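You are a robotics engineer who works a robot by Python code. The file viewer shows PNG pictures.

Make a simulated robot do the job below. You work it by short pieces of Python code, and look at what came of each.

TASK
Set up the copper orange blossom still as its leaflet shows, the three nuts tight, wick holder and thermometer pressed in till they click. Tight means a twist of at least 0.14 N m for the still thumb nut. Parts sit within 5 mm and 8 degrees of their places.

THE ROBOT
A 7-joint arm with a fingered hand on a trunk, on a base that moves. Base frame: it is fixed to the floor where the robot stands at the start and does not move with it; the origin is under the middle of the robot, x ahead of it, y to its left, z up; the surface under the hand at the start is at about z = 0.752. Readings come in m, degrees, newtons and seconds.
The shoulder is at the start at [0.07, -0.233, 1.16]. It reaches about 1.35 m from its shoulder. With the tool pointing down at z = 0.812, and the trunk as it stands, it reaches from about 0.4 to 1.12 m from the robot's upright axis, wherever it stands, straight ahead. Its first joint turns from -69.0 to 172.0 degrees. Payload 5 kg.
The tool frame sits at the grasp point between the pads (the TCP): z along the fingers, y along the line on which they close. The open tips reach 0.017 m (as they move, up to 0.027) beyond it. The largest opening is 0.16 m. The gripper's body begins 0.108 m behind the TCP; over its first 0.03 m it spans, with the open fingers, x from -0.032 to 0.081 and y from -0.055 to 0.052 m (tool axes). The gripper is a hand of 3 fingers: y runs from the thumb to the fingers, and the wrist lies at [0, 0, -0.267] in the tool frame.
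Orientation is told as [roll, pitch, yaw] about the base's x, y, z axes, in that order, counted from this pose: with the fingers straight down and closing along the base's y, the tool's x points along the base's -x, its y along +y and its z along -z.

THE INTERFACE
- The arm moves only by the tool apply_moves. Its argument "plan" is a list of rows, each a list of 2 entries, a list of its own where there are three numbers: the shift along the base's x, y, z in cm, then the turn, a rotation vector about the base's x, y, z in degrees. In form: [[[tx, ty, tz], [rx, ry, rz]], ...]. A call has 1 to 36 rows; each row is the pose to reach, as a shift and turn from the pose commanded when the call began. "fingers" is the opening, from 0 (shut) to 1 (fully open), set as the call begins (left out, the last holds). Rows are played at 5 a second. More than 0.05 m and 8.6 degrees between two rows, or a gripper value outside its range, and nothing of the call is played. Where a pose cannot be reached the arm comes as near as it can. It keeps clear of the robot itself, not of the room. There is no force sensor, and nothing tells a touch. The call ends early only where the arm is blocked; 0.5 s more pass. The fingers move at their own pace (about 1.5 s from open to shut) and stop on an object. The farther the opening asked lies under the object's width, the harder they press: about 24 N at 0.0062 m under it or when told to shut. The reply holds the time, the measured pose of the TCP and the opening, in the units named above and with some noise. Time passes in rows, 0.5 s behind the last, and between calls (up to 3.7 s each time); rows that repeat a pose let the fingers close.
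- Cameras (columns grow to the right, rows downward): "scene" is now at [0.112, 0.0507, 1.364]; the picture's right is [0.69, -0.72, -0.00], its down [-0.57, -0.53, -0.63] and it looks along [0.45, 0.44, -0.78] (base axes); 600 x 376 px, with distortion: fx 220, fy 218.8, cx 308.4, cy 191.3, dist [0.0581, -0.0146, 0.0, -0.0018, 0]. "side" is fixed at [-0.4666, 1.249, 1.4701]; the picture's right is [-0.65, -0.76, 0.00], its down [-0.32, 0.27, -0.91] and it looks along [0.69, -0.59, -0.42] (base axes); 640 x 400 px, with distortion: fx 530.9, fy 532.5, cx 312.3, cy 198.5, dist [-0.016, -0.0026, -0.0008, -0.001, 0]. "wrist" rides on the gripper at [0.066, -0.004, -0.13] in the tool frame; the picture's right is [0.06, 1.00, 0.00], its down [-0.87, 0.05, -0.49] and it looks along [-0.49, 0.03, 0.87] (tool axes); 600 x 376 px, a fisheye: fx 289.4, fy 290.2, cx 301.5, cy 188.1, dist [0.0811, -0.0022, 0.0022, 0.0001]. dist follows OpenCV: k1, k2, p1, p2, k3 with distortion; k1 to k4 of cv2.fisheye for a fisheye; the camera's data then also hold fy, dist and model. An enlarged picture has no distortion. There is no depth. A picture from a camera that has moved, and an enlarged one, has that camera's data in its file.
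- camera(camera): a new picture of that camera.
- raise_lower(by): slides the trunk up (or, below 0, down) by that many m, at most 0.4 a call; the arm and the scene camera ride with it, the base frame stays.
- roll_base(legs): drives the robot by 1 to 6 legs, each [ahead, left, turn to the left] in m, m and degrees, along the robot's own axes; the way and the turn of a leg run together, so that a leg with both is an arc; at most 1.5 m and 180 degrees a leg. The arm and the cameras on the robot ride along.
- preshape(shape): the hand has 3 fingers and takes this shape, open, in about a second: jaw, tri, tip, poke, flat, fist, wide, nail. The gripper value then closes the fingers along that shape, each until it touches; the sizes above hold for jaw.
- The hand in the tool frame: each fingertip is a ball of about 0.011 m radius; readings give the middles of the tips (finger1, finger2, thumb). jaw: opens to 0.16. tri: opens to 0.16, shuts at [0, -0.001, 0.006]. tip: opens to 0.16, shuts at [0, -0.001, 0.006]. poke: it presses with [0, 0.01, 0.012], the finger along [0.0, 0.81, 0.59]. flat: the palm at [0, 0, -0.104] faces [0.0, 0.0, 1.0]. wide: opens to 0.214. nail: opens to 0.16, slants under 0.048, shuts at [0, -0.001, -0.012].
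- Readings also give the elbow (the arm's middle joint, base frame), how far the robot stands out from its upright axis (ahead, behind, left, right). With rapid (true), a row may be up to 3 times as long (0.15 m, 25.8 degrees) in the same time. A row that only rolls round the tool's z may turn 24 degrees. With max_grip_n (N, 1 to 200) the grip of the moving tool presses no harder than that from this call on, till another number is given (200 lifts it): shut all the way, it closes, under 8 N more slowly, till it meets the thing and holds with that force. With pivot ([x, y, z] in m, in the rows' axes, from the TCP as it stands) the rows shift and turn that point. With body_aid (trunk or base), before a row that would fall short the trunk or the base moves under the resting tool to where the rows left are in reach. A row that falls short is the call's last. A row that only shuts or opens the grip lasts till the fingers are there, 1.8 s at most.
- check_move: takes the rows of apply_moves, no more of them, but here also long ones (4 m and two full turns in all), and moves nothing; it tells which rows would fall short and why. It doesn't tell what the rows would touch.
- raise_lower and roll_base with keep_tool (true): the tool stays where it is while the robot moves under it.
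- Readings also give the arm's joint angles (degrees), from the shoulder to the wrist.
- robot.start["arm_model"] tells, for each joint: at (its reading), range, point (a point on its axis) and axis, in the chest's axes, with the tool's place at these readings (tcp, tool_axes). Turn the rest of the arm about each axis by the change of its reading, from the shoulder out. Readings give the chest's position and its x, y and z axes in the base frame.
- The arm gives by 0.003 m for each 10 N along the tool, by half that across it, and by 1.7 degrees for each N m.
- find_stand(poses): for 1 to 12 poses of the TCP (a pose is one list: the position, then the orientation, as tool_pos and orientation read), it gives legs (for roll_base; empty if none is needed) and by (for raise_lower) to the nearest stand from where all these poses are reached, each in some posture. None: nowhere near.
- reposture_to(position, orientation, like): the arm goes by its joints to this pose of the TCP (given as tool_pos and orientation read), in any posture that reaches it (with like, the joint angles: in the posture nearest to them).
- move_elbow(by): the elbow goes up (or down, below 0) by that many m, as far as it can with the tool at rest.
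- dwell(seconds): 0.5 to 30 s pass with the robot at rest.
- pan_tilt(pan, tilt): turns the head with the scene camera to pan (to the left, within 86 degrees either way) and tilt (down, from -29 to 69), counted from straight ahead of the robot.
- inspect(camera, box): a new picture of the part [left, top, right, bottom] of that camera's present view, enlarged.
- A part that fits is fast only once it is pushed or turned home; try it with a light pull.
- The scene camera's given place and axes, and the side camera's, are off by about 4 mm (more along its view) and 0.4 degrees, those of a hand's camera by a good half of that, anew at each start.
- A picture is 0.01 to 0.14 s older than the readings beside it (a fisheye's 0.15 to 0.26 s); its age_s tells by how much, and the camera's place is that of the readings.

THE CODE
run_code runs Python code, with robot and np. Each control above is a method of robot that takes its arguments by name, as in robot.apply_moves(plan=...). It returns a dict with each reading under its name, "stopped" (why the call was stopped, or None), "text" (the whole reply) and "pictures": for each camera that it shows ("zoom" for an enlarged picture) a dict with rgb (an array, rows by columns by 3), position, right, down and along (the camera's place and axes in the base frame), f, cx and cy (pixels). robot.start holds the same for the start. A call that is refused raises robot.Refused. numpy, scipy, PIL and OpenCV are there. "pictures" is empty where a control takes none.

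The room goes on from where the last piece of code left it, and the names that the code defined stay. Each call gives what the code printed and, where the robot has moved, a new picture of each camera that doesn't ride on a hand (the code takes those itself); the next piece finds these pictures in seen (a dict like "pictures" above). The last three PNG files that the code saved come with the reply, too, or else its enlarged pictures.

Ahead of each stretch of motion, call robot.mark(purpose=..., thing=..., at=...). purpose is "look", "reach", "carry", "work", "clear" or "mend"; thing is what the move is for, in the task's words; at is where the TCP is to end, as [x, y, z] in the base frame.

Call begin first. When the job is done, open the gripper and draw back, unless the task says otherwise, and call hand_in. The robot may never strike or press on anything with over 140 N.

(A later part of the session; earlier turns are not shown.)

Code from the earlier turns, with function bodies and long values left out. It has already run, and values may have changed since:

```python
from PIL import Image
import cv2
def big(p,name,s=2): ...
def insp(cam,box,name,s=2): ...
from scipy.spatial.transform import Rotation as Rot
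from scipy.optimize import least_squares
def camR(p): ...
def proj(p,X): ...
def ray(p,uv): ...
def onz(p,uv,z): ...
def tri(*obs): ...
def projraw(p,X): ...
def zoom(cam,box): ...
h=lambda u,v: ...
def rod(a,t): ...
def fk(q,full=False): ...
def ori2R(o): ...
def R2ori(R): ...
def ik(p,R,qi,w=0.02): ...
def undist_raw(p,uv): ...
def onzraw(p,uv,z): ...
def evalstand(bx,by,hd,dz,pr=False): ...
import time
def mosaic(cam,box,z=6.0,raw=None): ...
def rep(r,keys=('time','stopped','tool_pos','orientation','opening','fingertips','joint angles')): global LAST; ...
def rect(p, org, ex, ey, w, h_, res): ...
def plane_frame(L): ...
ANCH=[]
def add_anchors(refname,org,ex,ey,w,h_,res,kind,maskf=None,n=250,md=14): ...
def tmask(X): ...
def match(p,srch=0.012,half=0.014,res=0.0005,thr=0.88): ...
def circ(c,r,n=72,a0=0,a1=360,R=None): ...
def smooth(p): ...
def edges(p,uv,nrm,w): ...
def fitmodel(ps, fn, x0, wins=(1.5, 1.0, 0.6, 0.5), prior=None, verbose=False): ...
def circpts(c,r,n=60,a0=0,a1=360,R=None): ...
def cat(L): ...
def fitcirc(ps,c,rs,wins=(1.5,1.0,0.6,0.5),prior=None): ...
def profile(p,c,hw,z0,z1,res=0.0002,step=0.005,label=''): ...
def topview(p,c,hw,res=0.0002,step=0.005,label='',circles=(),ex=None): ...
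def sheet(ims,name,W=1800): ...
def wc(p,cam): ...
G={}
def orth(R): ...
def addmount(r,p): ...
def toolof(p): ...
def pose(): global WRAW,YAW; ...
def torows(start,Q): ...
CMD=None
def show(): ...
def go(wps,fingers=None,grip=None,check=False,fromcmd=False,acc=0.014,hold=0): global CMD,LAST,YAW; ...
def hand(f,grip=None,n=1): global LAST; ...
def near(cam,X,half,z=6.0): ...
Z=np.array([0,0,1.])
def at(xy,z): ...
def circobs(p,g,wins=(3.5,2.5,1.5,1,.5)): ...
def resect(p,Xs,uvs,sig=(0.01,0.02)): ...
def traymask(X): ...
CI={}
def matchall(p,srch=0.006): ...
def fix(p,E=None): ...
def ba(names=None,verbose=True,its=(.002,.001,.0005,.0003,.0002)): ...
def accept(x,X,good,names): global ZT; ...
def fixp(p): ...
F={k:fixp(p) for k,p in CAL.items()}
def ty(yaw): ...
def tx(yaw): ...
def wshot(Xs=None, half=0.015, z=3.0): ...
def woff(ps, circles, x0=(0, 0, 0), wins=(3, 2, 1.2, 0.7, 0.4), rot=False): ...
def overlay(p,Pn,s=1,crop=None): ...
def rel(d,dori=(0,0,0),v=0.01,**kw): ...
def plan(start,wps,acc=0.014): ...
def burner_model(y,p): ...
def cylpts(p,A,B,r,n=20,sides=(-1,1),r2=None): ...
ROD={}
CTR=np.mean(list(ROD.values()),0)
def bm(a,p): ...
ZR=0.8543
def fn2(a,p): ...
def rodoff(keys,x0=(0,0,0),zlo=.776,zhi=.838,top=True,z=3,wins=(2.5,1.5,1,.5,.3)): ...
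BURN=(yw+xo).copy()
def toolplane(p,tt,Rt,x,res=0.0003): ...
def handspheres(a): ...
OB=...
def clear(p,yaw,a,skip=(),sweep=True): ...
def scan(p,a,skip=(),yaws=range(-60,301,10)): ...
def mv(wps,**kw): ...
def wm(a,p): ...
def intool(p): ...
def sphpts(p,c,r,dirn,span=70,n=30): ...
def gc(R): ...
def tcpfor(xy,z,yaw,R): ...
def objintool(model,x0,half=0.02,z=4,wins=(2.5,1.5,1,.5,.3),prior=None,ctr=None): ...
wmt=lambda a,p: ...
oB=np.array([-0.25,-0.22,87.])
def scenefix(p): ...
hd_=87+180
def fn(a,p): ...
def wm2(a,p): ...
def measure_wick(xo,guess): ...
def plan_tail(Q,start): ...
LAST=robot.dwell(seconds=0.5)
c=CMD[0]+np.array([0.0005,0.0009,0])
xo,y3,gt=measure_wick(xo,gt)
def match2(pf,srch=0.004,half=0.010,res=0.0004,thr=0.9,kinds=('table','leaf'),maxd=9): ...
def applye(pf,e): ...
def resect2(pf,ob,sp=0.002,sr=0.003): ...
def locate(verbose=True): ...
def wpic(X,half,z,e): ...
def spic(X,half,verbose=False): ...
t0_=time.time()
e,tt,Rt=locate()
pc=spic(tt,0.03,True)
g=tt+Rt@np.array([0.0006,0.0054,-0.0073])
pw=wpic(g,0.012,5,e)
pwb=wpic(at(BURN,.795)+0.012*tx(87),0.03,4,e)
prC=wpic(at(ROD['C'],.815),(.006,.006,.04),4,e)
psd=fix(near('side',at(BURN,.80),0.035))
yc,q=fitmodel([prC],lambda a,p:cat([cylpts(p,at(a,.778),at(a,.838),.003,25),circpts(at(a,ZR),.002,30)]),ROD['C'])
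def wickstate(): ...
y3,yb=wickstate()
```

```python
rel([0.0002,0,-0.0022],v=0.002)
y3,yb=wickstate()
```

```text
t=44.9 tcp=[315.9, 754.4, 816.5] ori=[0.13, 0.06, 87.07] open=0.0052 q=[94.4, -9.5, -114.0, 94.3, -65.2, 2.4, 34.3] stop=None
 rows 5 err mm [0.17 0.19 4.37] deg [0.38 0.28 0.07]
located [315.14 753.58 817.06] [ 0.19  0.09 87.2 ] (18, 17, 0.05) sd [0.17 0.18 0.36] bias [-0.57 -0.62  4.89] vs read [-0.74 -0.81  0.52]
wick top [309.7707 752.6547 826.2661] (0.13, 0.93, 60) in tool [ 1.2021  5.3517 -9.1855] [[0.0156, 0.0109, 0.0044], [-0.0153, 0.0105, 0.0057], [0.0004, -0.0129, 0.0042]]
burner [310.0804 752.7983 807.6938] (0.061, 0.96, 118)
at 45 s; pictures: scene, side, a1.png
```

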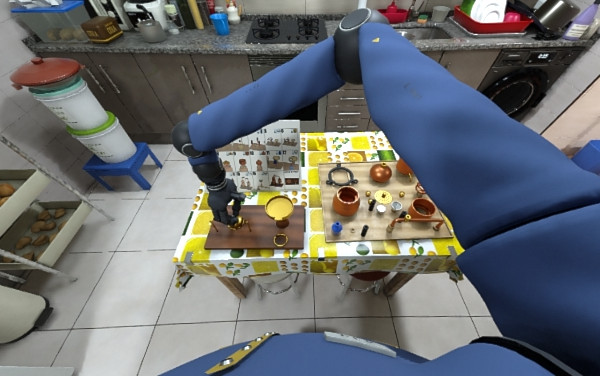

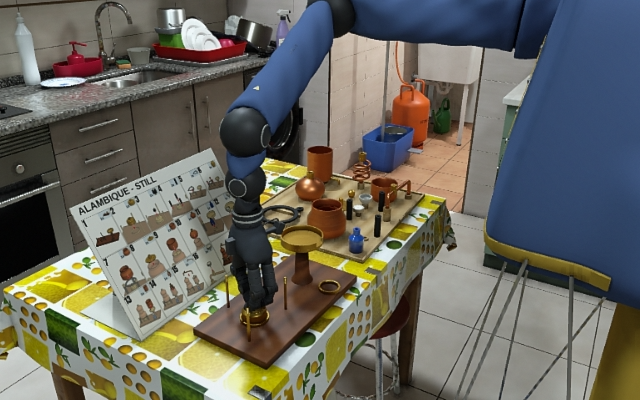

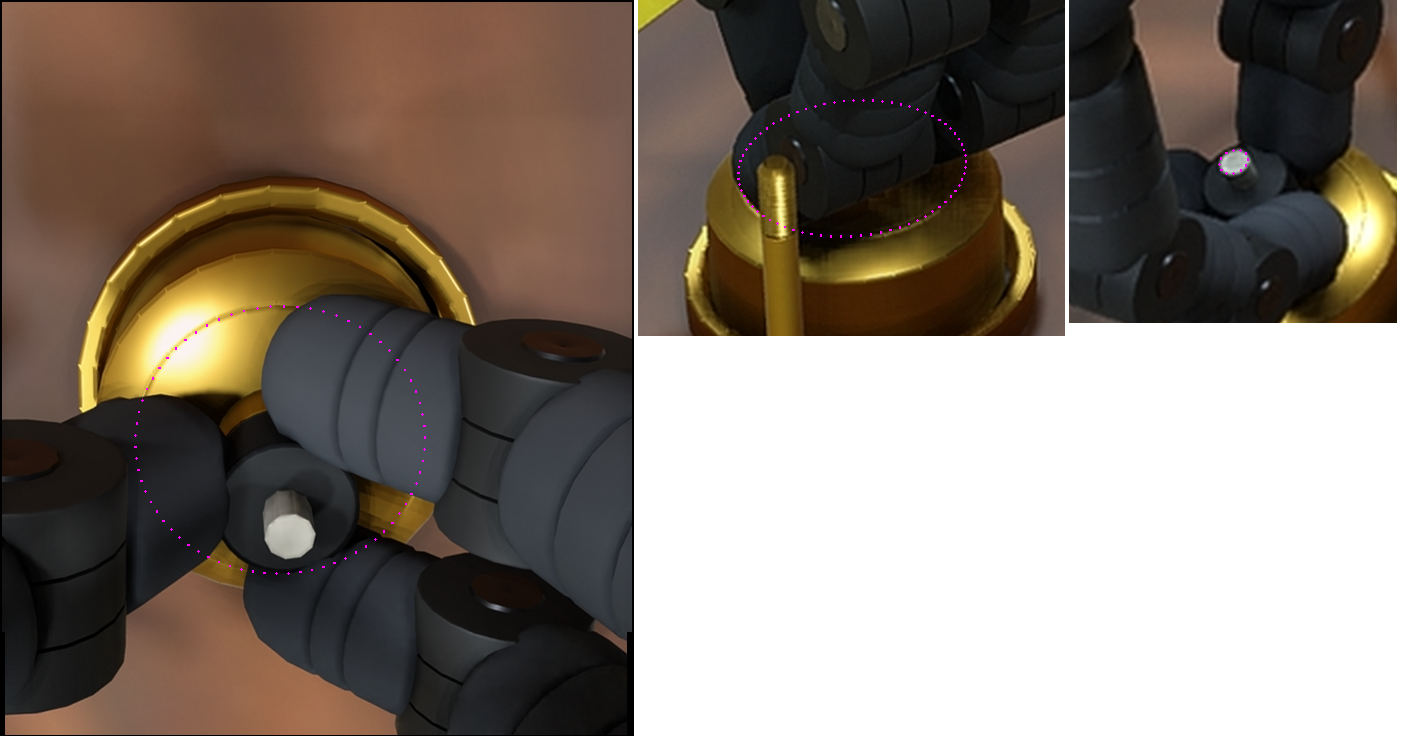

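```python
rel([0,0,0.0075],v=0.004)
y3,yb=wickstate()
```

```text
t=46.0 tcp=[315.5, 754.4, 818.0] ori=[0.13, 0.2, 87.02] open=0.0049 q=[94.6, -9.4, -113.8, 94.6, -65.4, 2.5, 34.5] stop=None
 rows 5 err mm [-0.2   0.18 -1.69] deg [0.38 0.42 0.02]
located [315.28 753.26 819.2 ] [ 0.17  0.22 87.15] (18, 17, 0.06) sd [0.17 0.18 0.36] bias [-0.43 -0.94 -0.46] vs read [-0.23 -1.12  1.23]
wick top [309.8665 752.2704 827.5868] (0.104, 0.92, 59) in tool [ 1.2874  5.3843 -8.3612] [[0.0156, 0.0109, 0.0044], [-0.0153, 0.0105, 0.0057], [0.0004, -0.0129, 0.0042]]
burner [310.0113 752.7723 808.0504] (0.084, 0.92, 118)
at 46 s; pictures: scene, side, a1.png
```

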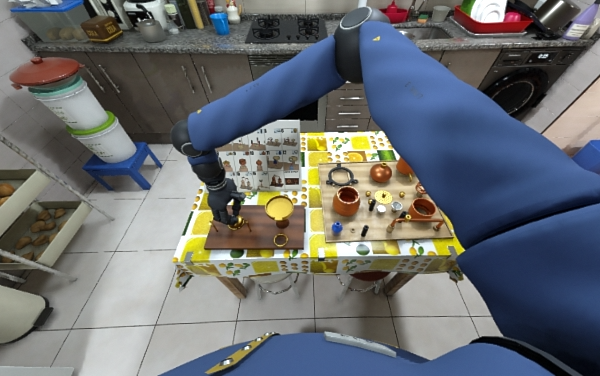

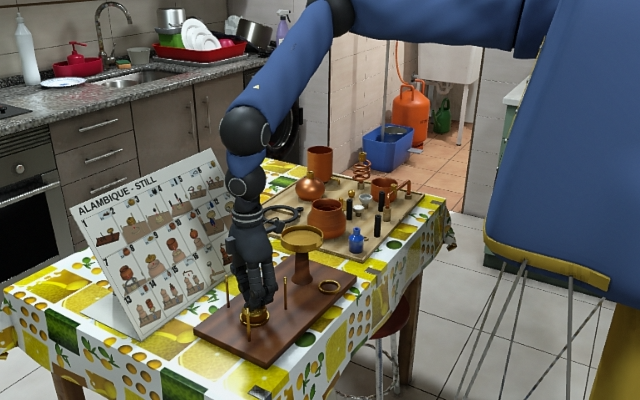

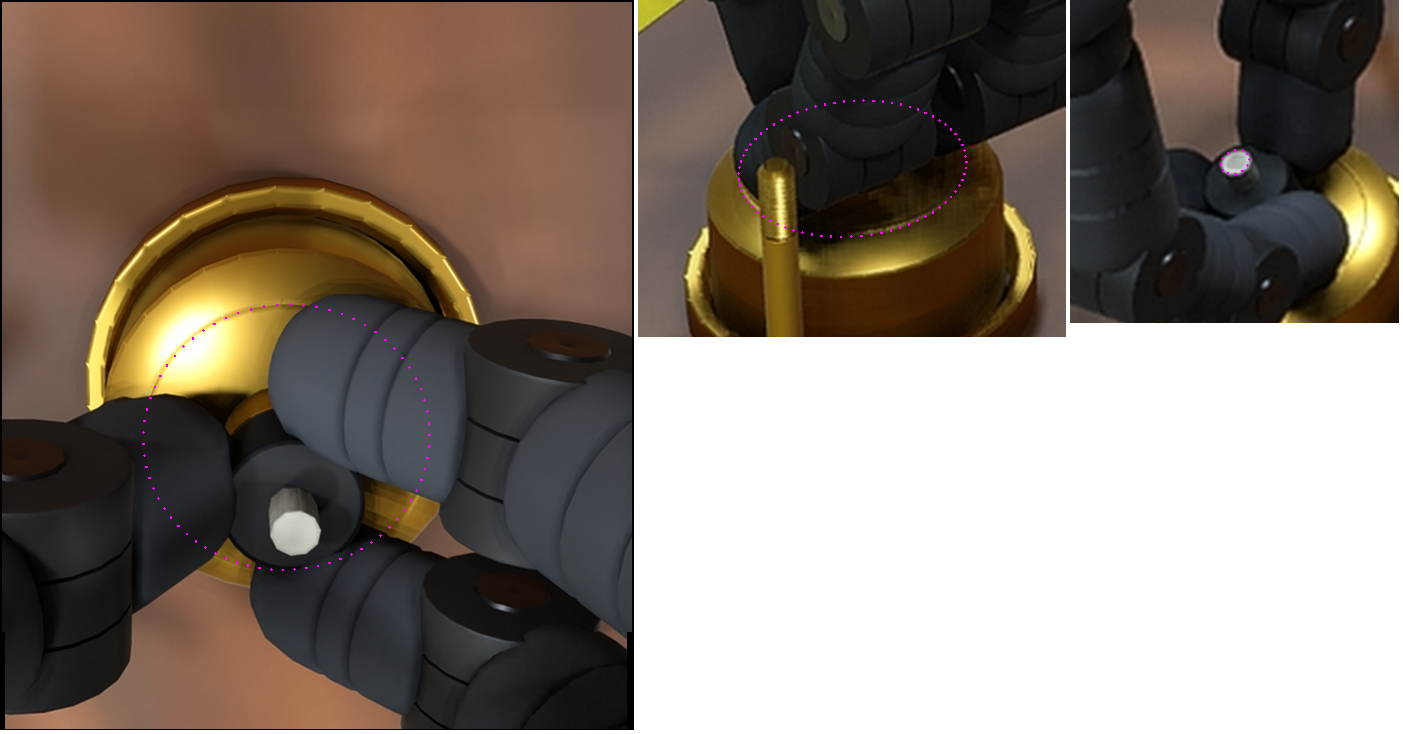

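```python
rel([0,0.0003,0.003],v=0.003)
BURN_=BURN.copy();BURN=np.array([0.3100,0.7528,0.8095])
y3,yb=wickstate();BURN=BURN_
```

```text
t=47.1 tcp=[316.2, 756.2, 820.1] ori=[0.02, 0.21, 87.0] open=0.0049 q=[94.7, -9.5, -113.6, 94.5, -65.6, 2.7, 34.5] stop=None
 rows 5 err mm [ 0.49  1.74 -2.61] deg [0.27 0.43 0.  ]
located [315.45 754.45 822.34] [ 0.08  0.2  87.15] (19, 18, 0.08) sd [0.18 0.19 0.37] bias [-0.26 -0.05 -0.33] vs read [-0.75 -1.79  2.29]
wick top [309.7402 753.8559 830.5711] (0.07, 1.0, 60) in tool [ 0.9017  5.6851 -8.2154] [[0.0156, 0.0109, 0.0044], [-0.0153, 0.0105, 0.0057], [0.0004, -0.0129, 0.0042]]
burner [310.3335 753.9159 810.6692] (0.062, 0.87, 125)
at 47 s; pictures: scene, side, a1.png
```

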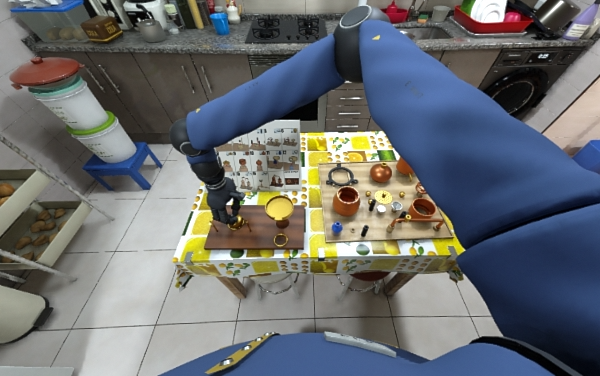

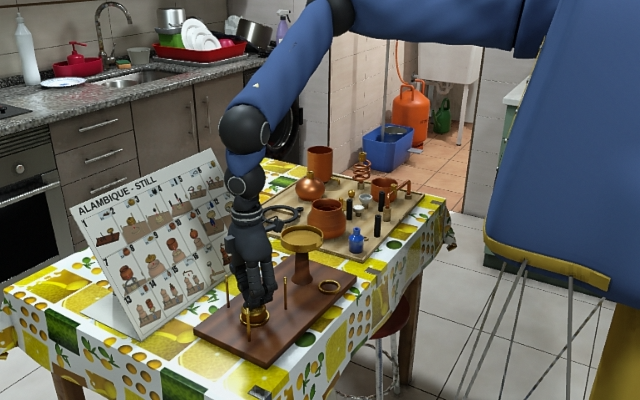

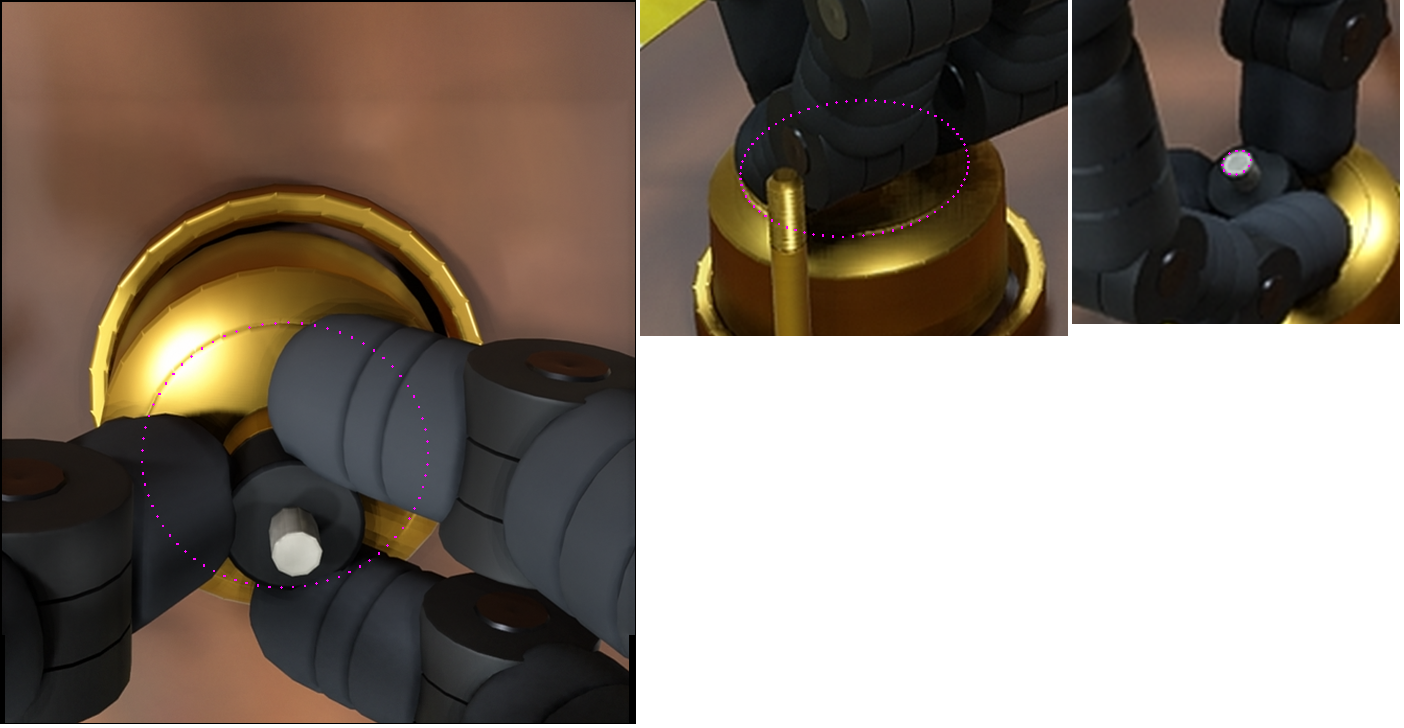

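```python
rel([-0.0005,-0.0008,-0.0038],v=0.003)
robot.mark(purpose='clear',thing='wick holder',at=at(CMD[0],0.87).tolist())
hand(0.17)
del OB['wick'];OB['burner']=[(*CTR,.026,.795),(*CTR,.02,.8005),(*CTR,.009,.827)]
for k in ['sp1','sp2','sp3']:
    print(k);scan(at(G[k],0.818),0.024,(k,),range(0,301,10))
e,tt,Rt=locate();pw=wpic(at(CTR,.81),0.025,4,e)
sheet([Image.fromarray(pw['rgb']),Image.fromarray(near('side',at(CTR,.81),0.03)['rgb'])],'a1.png')
```

```text
t=48.2 tcp=[315.7, 755.2, 817.8] ori=[0.11, 0.14, 87.06] open=0.0048 q=[94.5, -9.5, -113.8, 94.5, -65.5, 2.4, 34.5] stop=None
 rows 5 err mm [ 0.51  1.52 -1.02] deg [0.36 0.36 0.06]
t=49.3 tcp=[315.9, 755.2, 818.3] ori=[0.09, 0.13, 87.06] open=0.0282 q=[94.5, -9.5, -113.8, 94.5, -65.5, 2.4, 34.5] stop=None
 tips [[15.0, 25.4, 5.6], [-14.8, 25.9, 5.7], [-0.1, -25.6, 5.7]]
sp1
0:37 10:38 20:34 30:33 40:35 50:40 60:44 70:47 80:51 90:52 100:44 110:39 120:35 130:34 140:35 150:39 160:44 170:40 180:35 190:33 200:34 210:36 220:34 230:34 240:37 250:42 260:43 270:39 280:37 290:35 300:35
sp2
0:1 10:3 20:0 30:-0 40:2 50:7 60:10 70:13 80:16 90:16 100:15 110:14 120:13 130:13 140:13 150:13 160:13 170:9 180:6 190:6 200:7 210:10 220:13 230:13 240:13 250:14 260:15 270:16 280:16 290:16 300:16
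sp3
0:6 10:9 20:4 30:-3 40:-10 50:-14 60:-14 70:-14 80:-14 90:-14 100:-14 110:-14 120:-14 130:-14 140:-13 150:-13 160:-12 170:-12 180:-8 190:-2 200:3 210:5 220:5 230:-0 240:-5 250:-8 260:-14 270:-15 280:-15 290:-12 300:-11
located [314.77 753.83 818.82] [ 0.02  0.18 87.12] (17, 16, 0.08) sd [0.19 0.14 0.21] bias [-0.44  0.13 -0.05] vs read [-1.09 -1.4   0.57]
at 49 s; pictures: scene, side, a1.png
```

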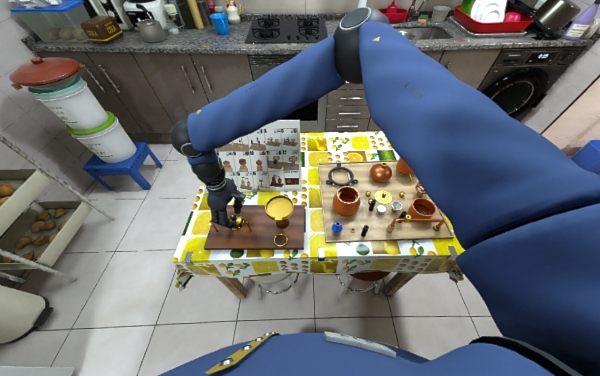

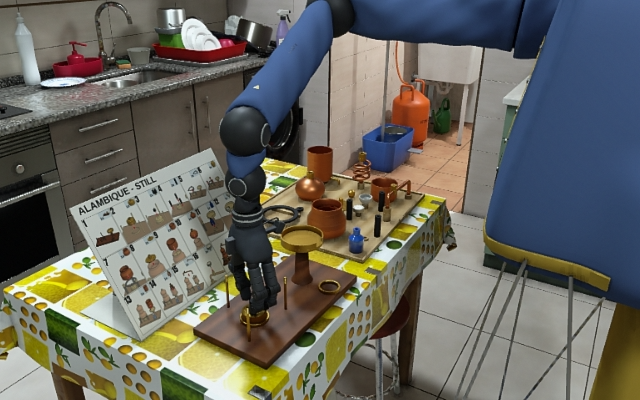

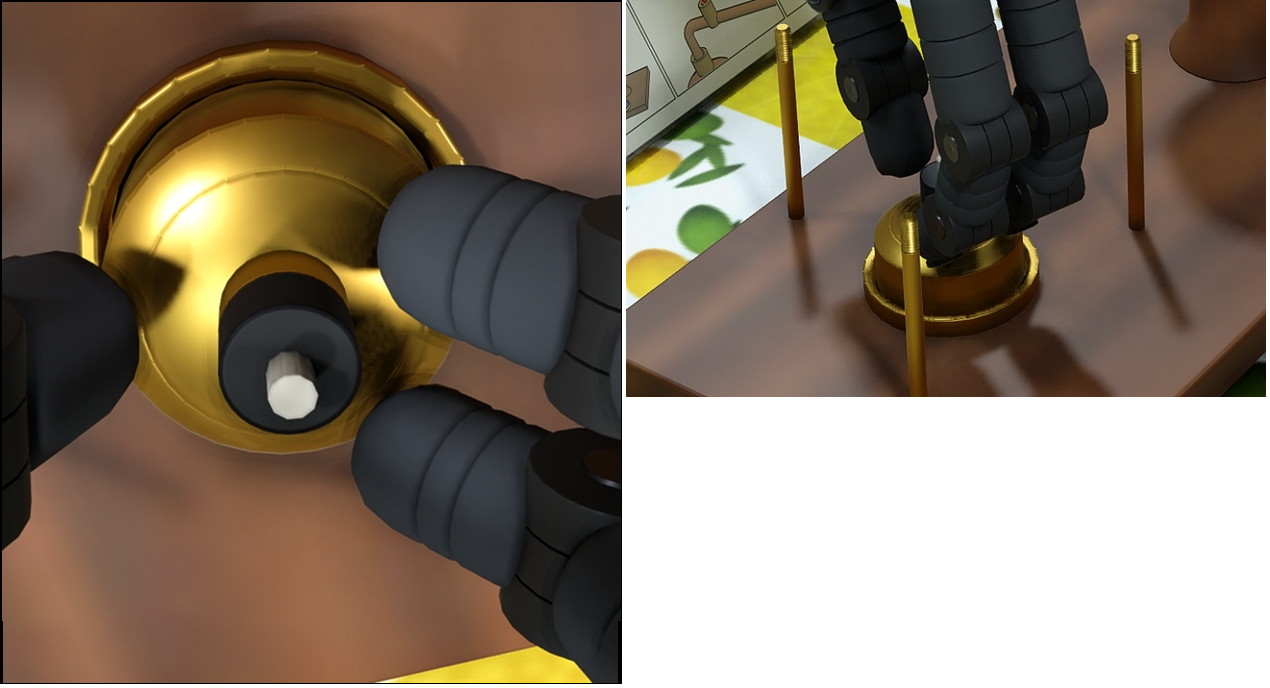

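```python
BB=np.array([-0.0004,-0.0002,-0.0003]);BT_=np.array([0.001,0.0002,-0.0003])
def trayloc(keys,x0=np.zeros(3)):
    # hand pose from cloth landmarks and known rims
    t,o=pose();pf=fix(mosaic('wrist',[30,0,570,330],z=2));ob=match2(pf)
    for k in keys:
        p=pf;g=G[k];uv=proj(pf,g[:3]);H,W=pf['rgb'].shape[:2]
        if (g[:3]-pf['position'])@pf['along']<0.03 or not(20<uv[0]<W-20 and 20<uv[1]<H-20): continue
        try: x,q=fitmodel([pf],lambda x,p:circpts([x[0],x[1],g[2]],x[2]),[g[0],g[1],g[3]],wins=(3.5,2.5,1.5,1,.5))
        except Exception: continue
        if q[1]>0.7 and q[2]>=40 and abs(x[2]-g[3])<0.0004: ob[CI[k]]=proj(pf,[x[0],x[1],g[2]]);ANCH[CI[k]]['X']=g[:3]
    e,q,cov=resect2(pf,ob);dR=Rot.from_rotvec(e[3:]).as_matrix();tt=pf['position']+e[:3]+dR@(t-pf['position']);Rt=dR@ori2R(o)
    J=np.c_[np.eye(3),np.cross(np.eye(3),t-pf['position']).T];sdv=np.sqrt(np.diag(J@cov@J.T));oo=R2ori(Rt);oo[2]+=360*np.round((o[2]-oo[2])/360)
    print('located',(tt*1000).round(2),oo.round(2),q,'sd',(sdv*1000).round(2),'bias',((tt-CMD[0])*1000).round(2),'vs read',((tt-t)*1000).round(2))
    return e,tt,Rt
def seecirc(e,g,r,z=4,wins=(2.5,1.5,1,.5,.3),half=None):
    pw=wpic(g[:3],half or r+0.004,z,e);y,q=fitmodel([pw],lambda a,p:circpts([a[0],a[1],g[2]],a[2]),[g[0],g[1],r],wins);return at(y,g[2]),y[2],q,pw
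gp=tcpfor(G['sp1'],0.8175,85,.009)
robot.mark(purpose='reach',thing='spacer sleeve',at=gp.tolist())
mv([(at(CMD[0],0.945),oB,0.04,0.06),(at(gp-BT_,0.945),85,0.045,0.06),(at(gp-BT_,0.84),85,0.03)])
e,tt,Rt=trayloc(['sp1','sp2','sp3','thermo','bottle','funnel'])
c,r,q,pw=seecirc(e,G['sp1'],.0088);print(c*1000,r*1000,q,G['sp1']*1000)
psd=fix(near('side',at(CTR,.81),0.03))
sheet([overlay(pw,circ(c,r)),profile(psd,at(CTR+[.0003,.0003],.81),0.03,0.77,0.835,res=0.0001)],'a1.png')
```

```text
t=54.0 tcp=[417.0, 271.9, 837.6] ori=[0.17, 0.19, 85.13] open=0.0274 q=[99.3, 43.0, -122.7, 131.1, -65.6, -11.6, 16.5] stop=None
 rows 22 err mm [ 0.51  0.16 -2.41] deg [0.17 0.19 0.13]
located [417.06 271.   839.26] [ 0.19  0.21 85.18] (37, 37, 0.09) sd [0.05 0.06 0.08] bias [ 0.57 -0.75 -0.74] vs read [ 0.06 -0.91  1.66]
[412.9603 271.2764 821.6715] 8.982636220455449 (0.033, 1.0, 58) [413.1    271.6252 821.6715   8.7024]
at 54 s; pictures: scene, side, a1.png
```

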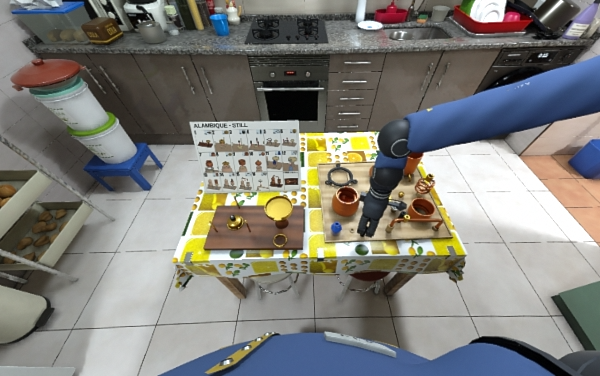

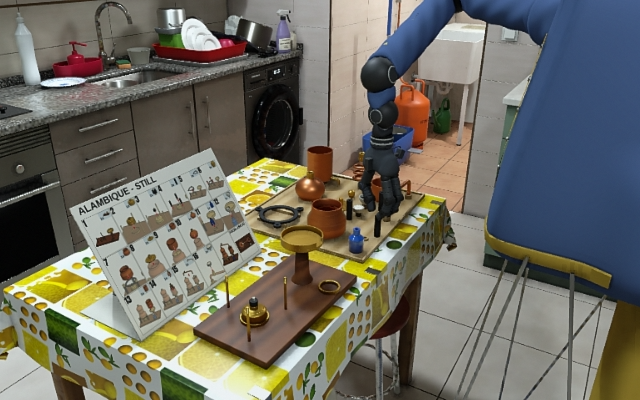

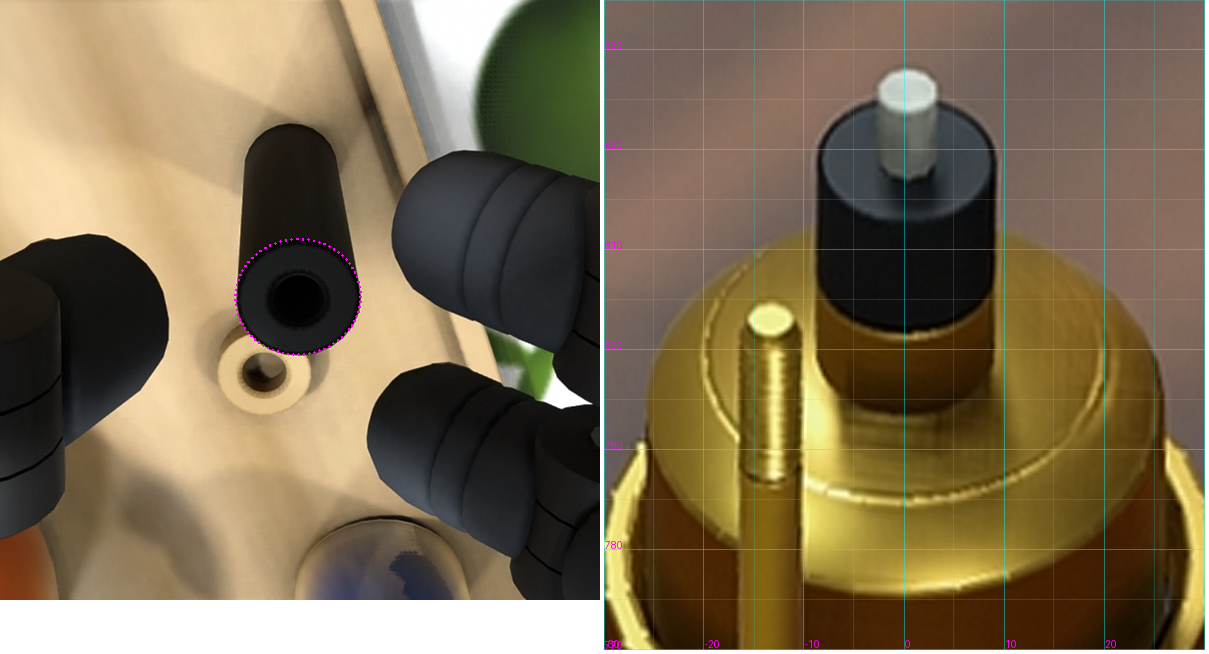

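```python
def spacer_pick(c,tt,yaw):
    gp=tcpfor(c,0.8175,yaw,.009);b=tt-CMD[0]
    mv([(at(gp-b,0.828),yaw,0.012,0.005),(gp-b,yaw,0.01)])
    hand(0,grip=10)
def spacer_carry(k,yaw,lift=0.975):
    oo=np.array([-0.15,-0.15,yaw]);hv=tcpfor(ROD[k],0.917,yaw,.009)
    robot.mark(purpose='carry',thing='spacer sleeve',at=at(hv,0.831).tolist())
    y0=CMD[1][2]
    mv([(at(CMD[0],lift),y0,0.035,0.04),(at(hv-BB,lift),oo,0.045,0.04),(hv-BB,oo,0.025)])
def spmodel(a,p,top=True,bot=True):
    B=a[:3];ax=np.array([a[3],a[4],1.]);ax/=np.linalg.norm(ax);T_=B+ax*0.062
    Rr=Rot.align_vectors([ax],[Z])[0].as_matrix();hdg=np.degrees(np.arctan2(*(p['position']-B)[1::-1]))
    if p['cam']=='wrist': return cat([circpts(T_,.009,50,R=Rr),cylpts(p,B+ax*.002,B+ax*.04,.009,15),circpts(B,.009,20,hdg-70,hdg+70,R=Rr)])
    hi=0.032 if p['cam']=='side' else 0.02
    return cat([cylpts(p,B+ax*.002,B+ax*hi,.00895,20),circpts(B,.00895,24,hdg-75,hdg+75,R=Rr)])
def spacer_measure(k,name='a1.png',guess=None):
    e,tt,Rt=locate();g=np.r_[tt+Rt@(gc(.009)+np.array([0,0.0005,0.058])),0,0] if guess is None else np.r_[tt+Rt@guess[:3],guess[3:]]
    c=g[:3]+0.02*Z
    pw=wpic(g[:3]+0.035*Z,(.011,.011,.035),4,e);psd=fix(near('side',c,0.035));pc=spic(c,0.035)
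    y,q=fitmodel([pw,psd,pc],spmodel,g,wins=(2.5,2,1.2,.7,.4))
    yr,qr_=fitmodel([psd,pc],lambda a,p:cylpts(p,at(a,.78),at(a,min(.838,y[2]-.012)),.0029,25),ROD[k],wins=(1,.6,.4))
    print('bottom',(y[:3]*1000).round(2),'tilt deg',np.degrees(y[3:]).round(2),q,'rod moved',((yr-ROD[k])*1000).round(2),qr_,'err',((y[:3]-at(ROD[k],ZR))*1000).round(2))
    sheet([overlay(p,spmodel(y,p)[0],1 if p is pw else 2,60) for p in (pw,psd,pc)],name)
    return y,np.r_[Rt.T@(y[:3]-tt),y[3:]],tt
spacer_pick(c,tt,85)
spacer_carry('A',85)
y,gs,tt=spacer_measure('A')
```

```text
t=55.5 tcp=[418.0, 272.0, 816.7] ori=[0.22, 0.15, 85.13] open=0.0274 q=[97.2, 42.6, -123.1, 129.7, -64.7, -13.4, 15.5] stop=None
 rows 6 err mm [ 1.21 -0.33 -1.49] deg [0.22 0.15 0.13]
t=57.6 tcp=[417.9, 272.0, 817.0] ori=[0.22, 0.14, 85.13] open=0.0039 q=[97.2, 42.6, -123.1, 129.8, -64.8, -13.4, 15.5] stop=None
 tips [[14.9, 13.1, 6.5], [-15.5, 12.3, 5.6], [0.0, -12.5, 5.3]]
t=62.9 tcp=[262.2, 802.0, 916.4] ori=[0.11, 0.07, 85.08] open=0.0033 q=[101.4, -14.5, -108.0, 94.9, -68.4, 9.1, 42.2] stop=None
 rows 23 err mm [ 0.76 -0.15 -0.87] deg [0.26 0.22 0.08]
located [260.77 803.06 917.51] [-0.01  0.06 85.04] (47, 39, 0.09) sd [0.16 0.21 0.31] bias [-0.68  0.95  0.21] vs read [-1.44  1.1   1.08]
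bottom [258.55 801.52 859.86] tilt deg [-3.39 -0.52] (0.086, 0.89, 167) rod moved [ 0.2 -0.1] (0.099, 0.89, 80) err [ 1.89 -0.07  5.56]
at 63 s; pictures: scene, side, a1.png
```

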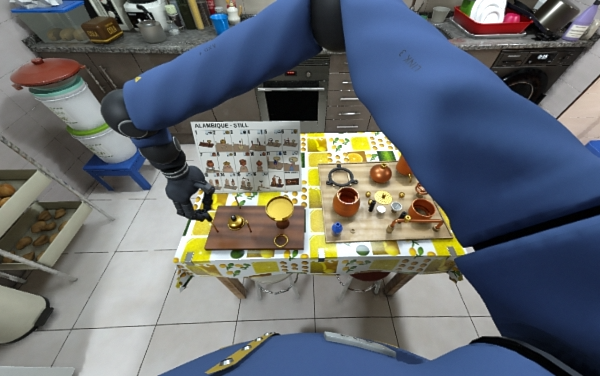

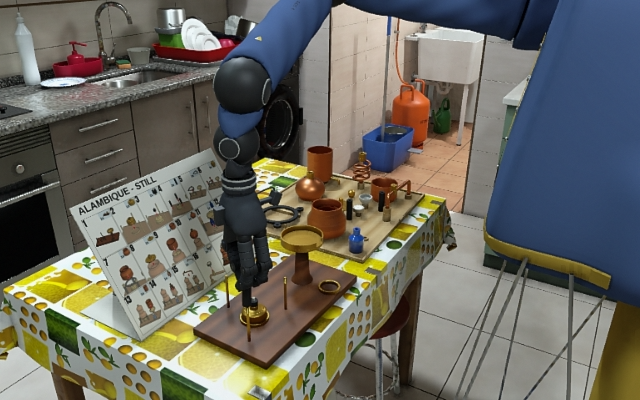

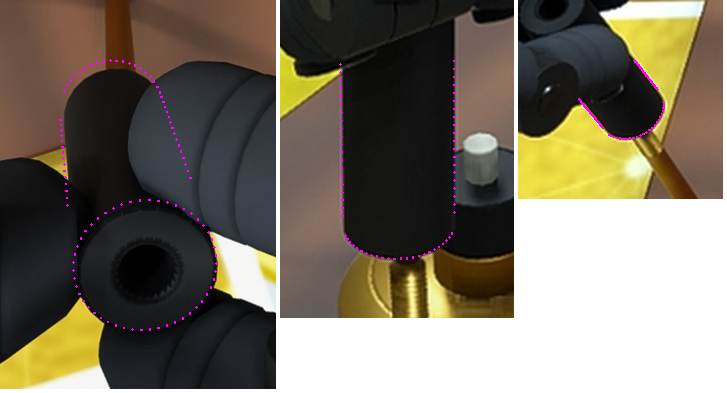

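```python
def score(ps,fn,x):
    tot=0;n=0
    for p in ps:
        Pn,Tn=fn(x,p)
        if len(Pn)==0: continue
        uv=proj(p,Pn);tg=proj(p,Pn+Tn*1e-4)-uv;tg/=np.linalg.norm(tg,axis=1)[:,None];nr=np.stack([tg[:,1],-tg[:,0]],1)
        sc=p['f']/np.mean((Pn-p['position'])@p['along'])/1000;t,ok,g=edges(p,uv,nr,max(1.5,0.5*sc))
        tot+=np.sum(ok*np.exp(-0.5*(t/sc/0.2)**2)*np.minimum(g,12)/12);n+=len(Pn)
    return tot/n
def multifit(ps,fn,x0,sig,n=12,wins=(2,1.2,.7,.4),prior=None):
    rng=np.random.default_rng(0);best=None
    for i in range(n):
        xi=np.array(x0,float) if i==0 else (best[1] if i>n//2 else np.array(x0))+rng.normal(size=len(x0))*np.array(sig)*(0.5 if i>n//2 else 1)
        try: y,q=fitmodel(ps,fn,xi,wins,prior)
        except Exception as ex: continue
        s=score(ps,fn,y)
        if best is None or s>best[0]: best=(s,y,q)
    return best[1],(round(float(best[0]),2),)+best[2]
def spmodel(a,p):
    B=a[:3];ax=np.array([a[3],a[4],1.]);ax/=np.linalg.norm(ax);T_=B+ax*0.062
    k=np.cross(Z,ax);Rr=Rot.from_rotvec(k).as_matrix();hdg=np.degrees(np.arctan2(*(p['position']-B)[1::-1]))
    if p['cam']=='wrist': return cat([circpts(T_,.009,50,R=Rr),cylpts(p,B+ax*.002,B+ax*.035,.009,20,sides=(-1,)),circpts(B,.009,20,hdg-80,hdg+30,R=Rr)])
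    hi=0.032 if p['cam']=='side' else 0.02
    return cat([cylpts(p,B+ax*.002,B+ax*hi,.00895,20),circpts(B,.00895,24,hdg-75,hdg+75,R=Rr)])
def spacer_measure(k,name='a1.png',guess=None):
    e,tt,Rt=locate();g=np.r_[tt+Rt@(gc(.009)+np.array([0,0.0005,0.058])),0,0] if guess is None else np.r_[tt+Rt@guess[:3],guess[3:]]
    c=g[:3]+0.02*Z
    pw=wpic(g[:3]+0.035*Z,(.011,.011,.035),4,e);psd=fix(near('side',c,0.035));pc=spic(c,0.035)
    y,q=multifit([pw,psd,pc],spmodel,g,[.0015,.0015,.001,.03,.03])
    yr,qr_=fitmodel([psd,pc],lambda a,p:cylpts(p,at(a,.78),at(a,min(.838,y[2]-.012)),.0029,25),ROD[k],wins=(1,.6,.4))
    print('bottom',(y[:3]*1000).round(2),'tilt deg',np.degrees(y[3:]).round(2),q,'rod moved',((yr-ROD[k])*1000).round(2),qr_,'err',((y[:3]-at(ROD[k],ZR))*1000).round(2))
    sheet([overlay(p,spmodel(y,p)[0],1.5 if p is pw else 4 if p is pc else 3,60) for p in (pw,psd,pc)],name)
    return y,np.r_[Rt.T@(y[:3]-tt),y[3:]],tt
y,gs,tt=spacer_measure('A',guess=gs)
```

```text
located [260.76 803.04 917.52] [-0.01  0.05 85.05] (47, 40, 0.09) sd [0.15 0.19 0.29] bias [-0.68  0.93  0.22] vs read [-1.44  1.07  1.09]
bottom [258.47 801.53 859.8 ] tilt deg [-3.32 -0.54] (0.57, 0.085, 0.9, 157) rod moved [ 0.17 -0.11] (0.108, 0.87, 79) err [ 1.82 -0.07  5.5 ]
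at 63 s; pictures: a1.png
```

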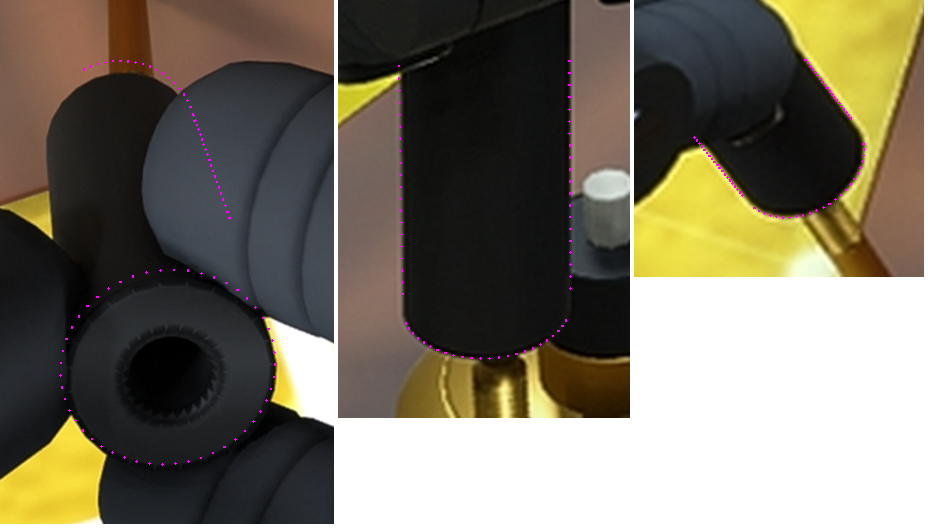

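```python
def spmodel(a,p):
    B=a[:3];ax=np.array([a[3],a[4],1.]);ax/=np.linalg.norm(ax);T_=B+ax*0.062
    k=np.cross(Z,ax);Rr=Rot.from_rotvec(k).as_matrix();hdg=np.degrees(np.arctan2(*(p['position']-B)[1::-1]))
    if p['cam']=='wrist': return cat([circpts(T_,.00895,50,R=Rr),cylpts(p,B+ax*.002,B+ax*.03,.00895,20,sides=(1,)),circpts(B,.00895,20,hdg-30,hdg+80,R=Rr)])
    hi=0.032 if p['cam']=='side' else 0.02;r=.0088 if p['cam']=='side' else .0087
    return cat([cylpts(p,B+ax*.002,B+ax*hi,r,20),circpts(B,r,24,hdg-75,hdg+75,R=Rr)])
e,tt,Rt=locate();g=y;c=g[:3]+0.02*Z
pw=wpic(g[:3]+0.035*Z,(.011,.011,.035),4,e);psd=fix(near('side',c,0.035));pc=spic(c,0.035,True)
for ps in ([pw],[psd,pc],[pw,psd],[pw,pc],[pw,psd,pc]):
    yy,q=multifit(ps,spmodel,g,[.0015,.0015,.001,.03,.03],prior=[1,1,.001 if len(ps)==1 else 1,1,1]);print([p['cam'] for p in ps],(yy[:3]*1000).round(2),np.degrees(yy[3:]).round(2),q,(Rt.T@(yy[:3]-tt)*1000).round(2))
sheet([overlay(p,spmodel(yy,p)[0],1.5 if p is pw else 4 if p is pc else 3,60) for p in (pw,psd,pc)],'a1.png')
```

```text
located [260.76 803.05 917.51] [-0.02  0.06 85.04] (47, 40, 0.09) sd [0.16 0.22 0.3 ] bias [-0.69  0.93  0.21] vs read [-1.45  1.08  1.09]
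scene [0.1666 0.4372 0.1185] [-0.0436  0.0221 -0.0279] (318, 254, 0.16) shift at target [ 0.1334 -0.1956 -0.3305]
['wrist'] [258.47 805.19 851.95] [-3.73  0.38] (0.75, 0.046, 0.98, 82) [-2.    2.49 65.57]
['side', 'scene'] [258.51 801.57 859.59] [-2.98 -1.29] (0.81, 0.078, 0.93, 132) [ 1.61  2.13 57.92]
['wrist', 'side'] [257.92 801.89 860.09] [-2.74 -1.02] (0.63, 0.078, 0.91, 129) [ 1.34  2.75 57.42]
['wrist', 'scene'] [257.96 800.58 860.92] [-2.73 -0.18] (0.65, 0.061, 0.95, 124) [ 2.64  2.6  56.6 ]
['wrist', 'side', 'scene'] [258.5  801.41 859.65] [-3.45 -0.27] (0.6, 0.112, 0.85, 184) [ 1.77  2.13 57.86]
at 63 s; pictures: a1.png
```

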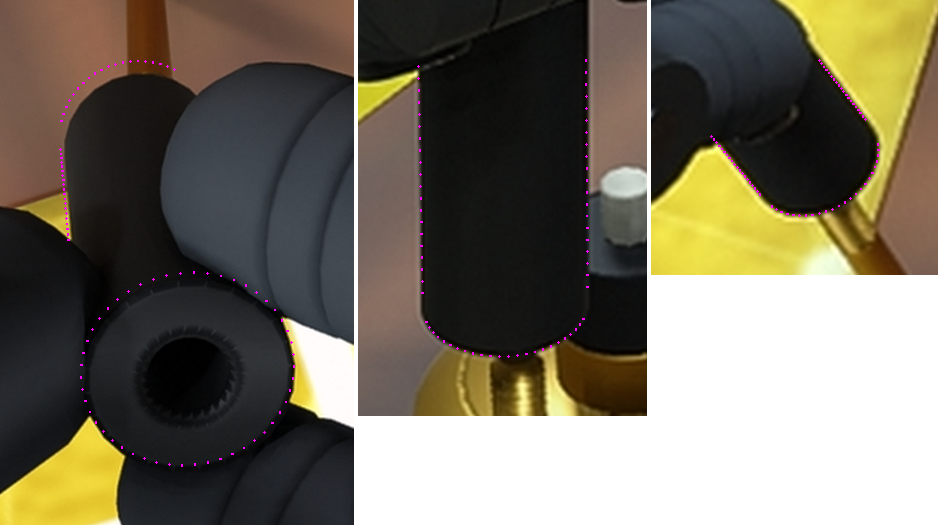

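```python
def rodcheck(e,keys):
    for k in keys:
        p=wpic(at(ROD[k],.815),(.006,.006,.04),3,e)
        try:
            yc,q=fitmodel([p],lambda a,p:cat([cylpts(p,at(a,.778),at(a,.838),.003,25),circpts(at(a,ZR),.002,30)]),ROD[k]);print(k,((yc-ROD[k])*1000).round(2),q)
        except Exception as ex: print(k,ex)
rodcheck(e,'C')
LAST=robot.dwell(seconds=0.6);show()
e,tt,Rt=locate();rodcheck(e,'C')
pw=wpic(g[:3]+0.035*Z,(.011,.011,.035),4,e);psd=fix(near('side',c,0.035));pc=spic(c,0.035,True)
for ps in ([psd,pc],[pw,psd],[pw,pc],[pw,psd,pc]):
    yy,q=multifit(ps,spmodel,g,[.0015,.0015,.001,.03,.03]);print([p['cam'] for p in ps],(yy[:3]*1000).round(2),np.degrees(yy[3:]).round(2),q,(Rt.T@(yy[:3]-tt)*1000).round(2))
sheet([overlay(p,spmodel(yy,p)[0],1.5 if p is pw else 4 if p is pc else 3,60) for p in (pw,psd,pc)],'a1.png')
```

```text
C [ 1.64 -2.47] (0.019, 1.0, 16)
t=63.5 tcp=[262.1, 801.9, 916.4] ori=[0.12, 0.08, 85.08] open=0.0033 q=[101.4, -14.5, -108.0, 94.9, -68.4, 9.1, 42.2] stop=None
located [261.11 801.82 917.13] [-0.    0.03 85.1 ] (45, 41, 0.08) sd [0.18 0.28 0.33] bias [-0.34 -0.29 -0.17] vs read [-0.97 -0.12  0.72]
C [ 1.78 -2.68] (0.014, 1.0, 18)
scene [0.2636 0.3616 0.1195] [-0.0409  0.0235 -0.0264] (317, 253, 0.16) shift at target [ 0.2028 -0.2333 -0.3152]
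['side', 'scene'] [258.62 801.23 859.34] [-2.87 -1.22] (0.8, 0.093, 0.97, 127) [ 0.78  2.44 57.79]
['wrist', 'side'] [258.34 801.56 859.63] [-2.81 -1.82] (0.72, 0.048, 0.88, 136) [ 0.47  2.74 57.5 ]
['wrist', 'scene'] [258.29 800.76 860.05] [-2.75 -1.29] (0.65, 0.081, 0.9, 125) [ 1.27  2.72 57.08]
['wrist', 'side', 'scene'] [258.56 801.33 859.42] [-3.04 -1.49] (0.66, 0.129, 0.85, 196) [ 0.67  2.51 57.71]
at 64 s; pictures: scene, side, a1.png
```

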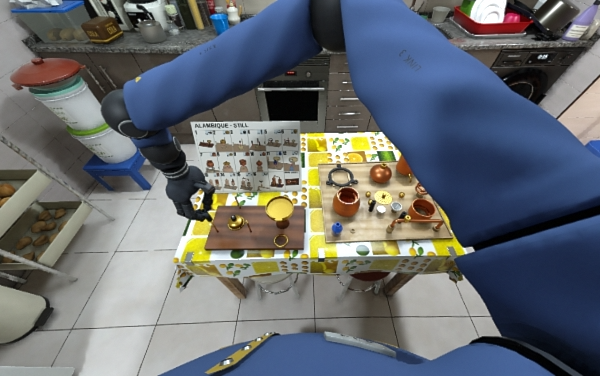

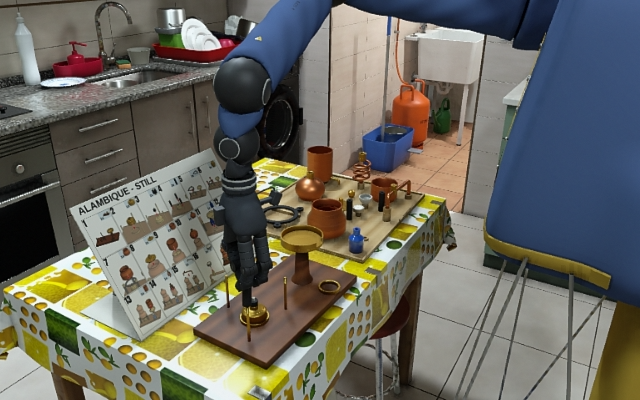

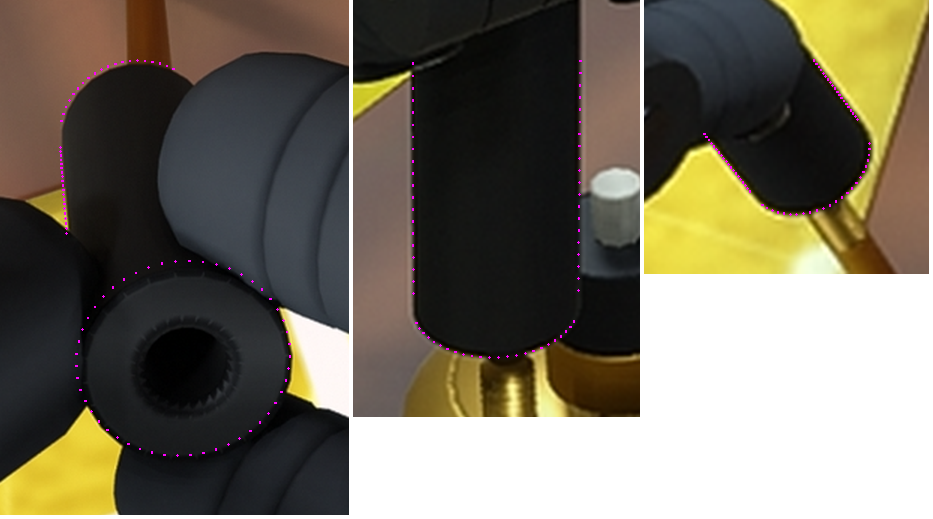

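```python
def newcmd(tt,obj,target,rv=(0,0,0)):
    dR=Rot.from_rotvec(np.array(rv,float)).as_matrix();d=np.asarray(target)+dR@(tt-np.asarray(obj))-tt
    oo=R2ori(dR@ori2R(CMD[1]));oo[2]+=360*np.round((CMD[1][2]-oo[2])/360);return CMD[0]+d,oo
def upright(tl): return np.array([tl[1],-tl[0],0])
y=np.r_[0.2585,0.8013,0.8594,np.radians([-2.9,-1.35])]
p_,o_=newcmd(tt,y[:3],at(ROD['A'],ZR+0.0015),upright(y[3:]))
gs=np.r_[Rt.T@(y[:3]-tt),0,0]
mv([(p_,o_,0.008)])
y,gs,tt=spacer_measure('A',guess=gs)
```

```text
t=64.8 tcp=[264.1, 804.4, 912.3] ori=[2.57, 1.51, 85.07] open=0.0039 q=[100.5, -14.4, -108.0, 92.8, -68.4, 11.8, 40.2] stop=None
 rows 6 err mm [ 1.58  0.61 -1.15] deg [-0.06  0.06  0.03]
located [262.28 804.02 912.54] [ 2.51  1.59 84.97] (40, 35, 0.1) sd [0.2  0.22 0.35] bias [-0.25  0.25 -0.93] vs read [-1.82 -0.35  0.22]
bottom [256.38 799.78 855.22] tilt deg [0.29 2.48] (0.65, 0.1, 0.92, 182) rod moved [ 0.19 -0.15] (0.108, 0.91, 82) err [-0.27 -1.81  0.92]
at 65 s; pictures: scene, side, a1.png
```

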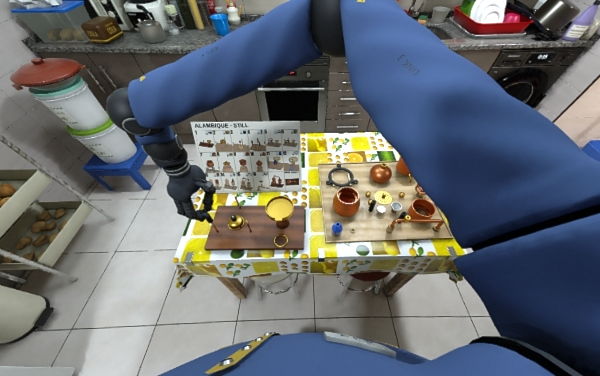

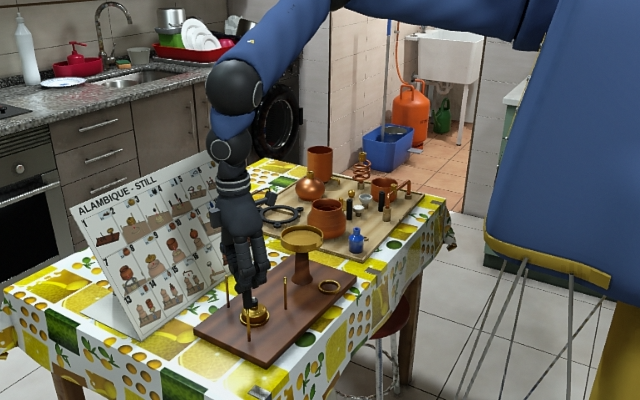

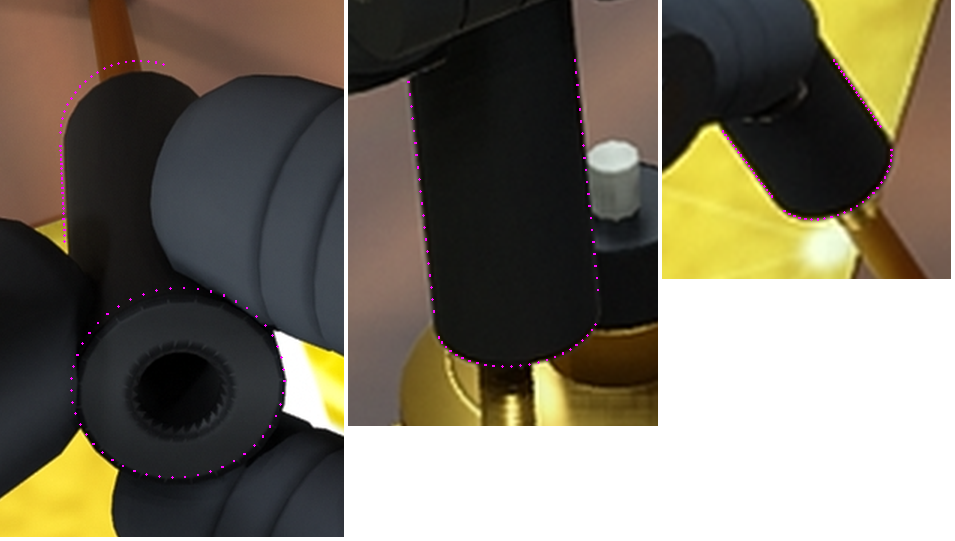

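```python
LAST=robot.dwell(seconds=0.5);show();print(LAST['fingertips'])
y,gs,tt=spacer_measure('A',guess=gs)
```

```text
t=65.3 tcp=[264.2, 804.4, 912.3] ori=[2.56, 1.51, 85.06] open=0.0039 q=[100.5, -14.4, -108.1, 92.8, -68.4, 11.8, 40.2] stop=None
[[0.0157, 0.0121, 0.0061], [-0.0151, 0.0114, 0.0058], [-0.0005, -0.0129, 0.0048]]
located [262.41 804.24 912.8 ] [ 2.51  1.62 84.96] (41, 35, 0.1) sd [0.2  0.21 0.34] bias [-0.12  0.48 -0.66] vs read [-1.82 -0.14  0.49]
bottom [256.49 799.73 855.27] tilt deg [0.26 2.81] (0.65, 0.107, 0.9, 184) rod moved [ 0.2  -0.12] (0.083, 0.89, 82) err [-0.17 -1.86  0.97]
at 65 s; pictures: scene, side, a1.png
```

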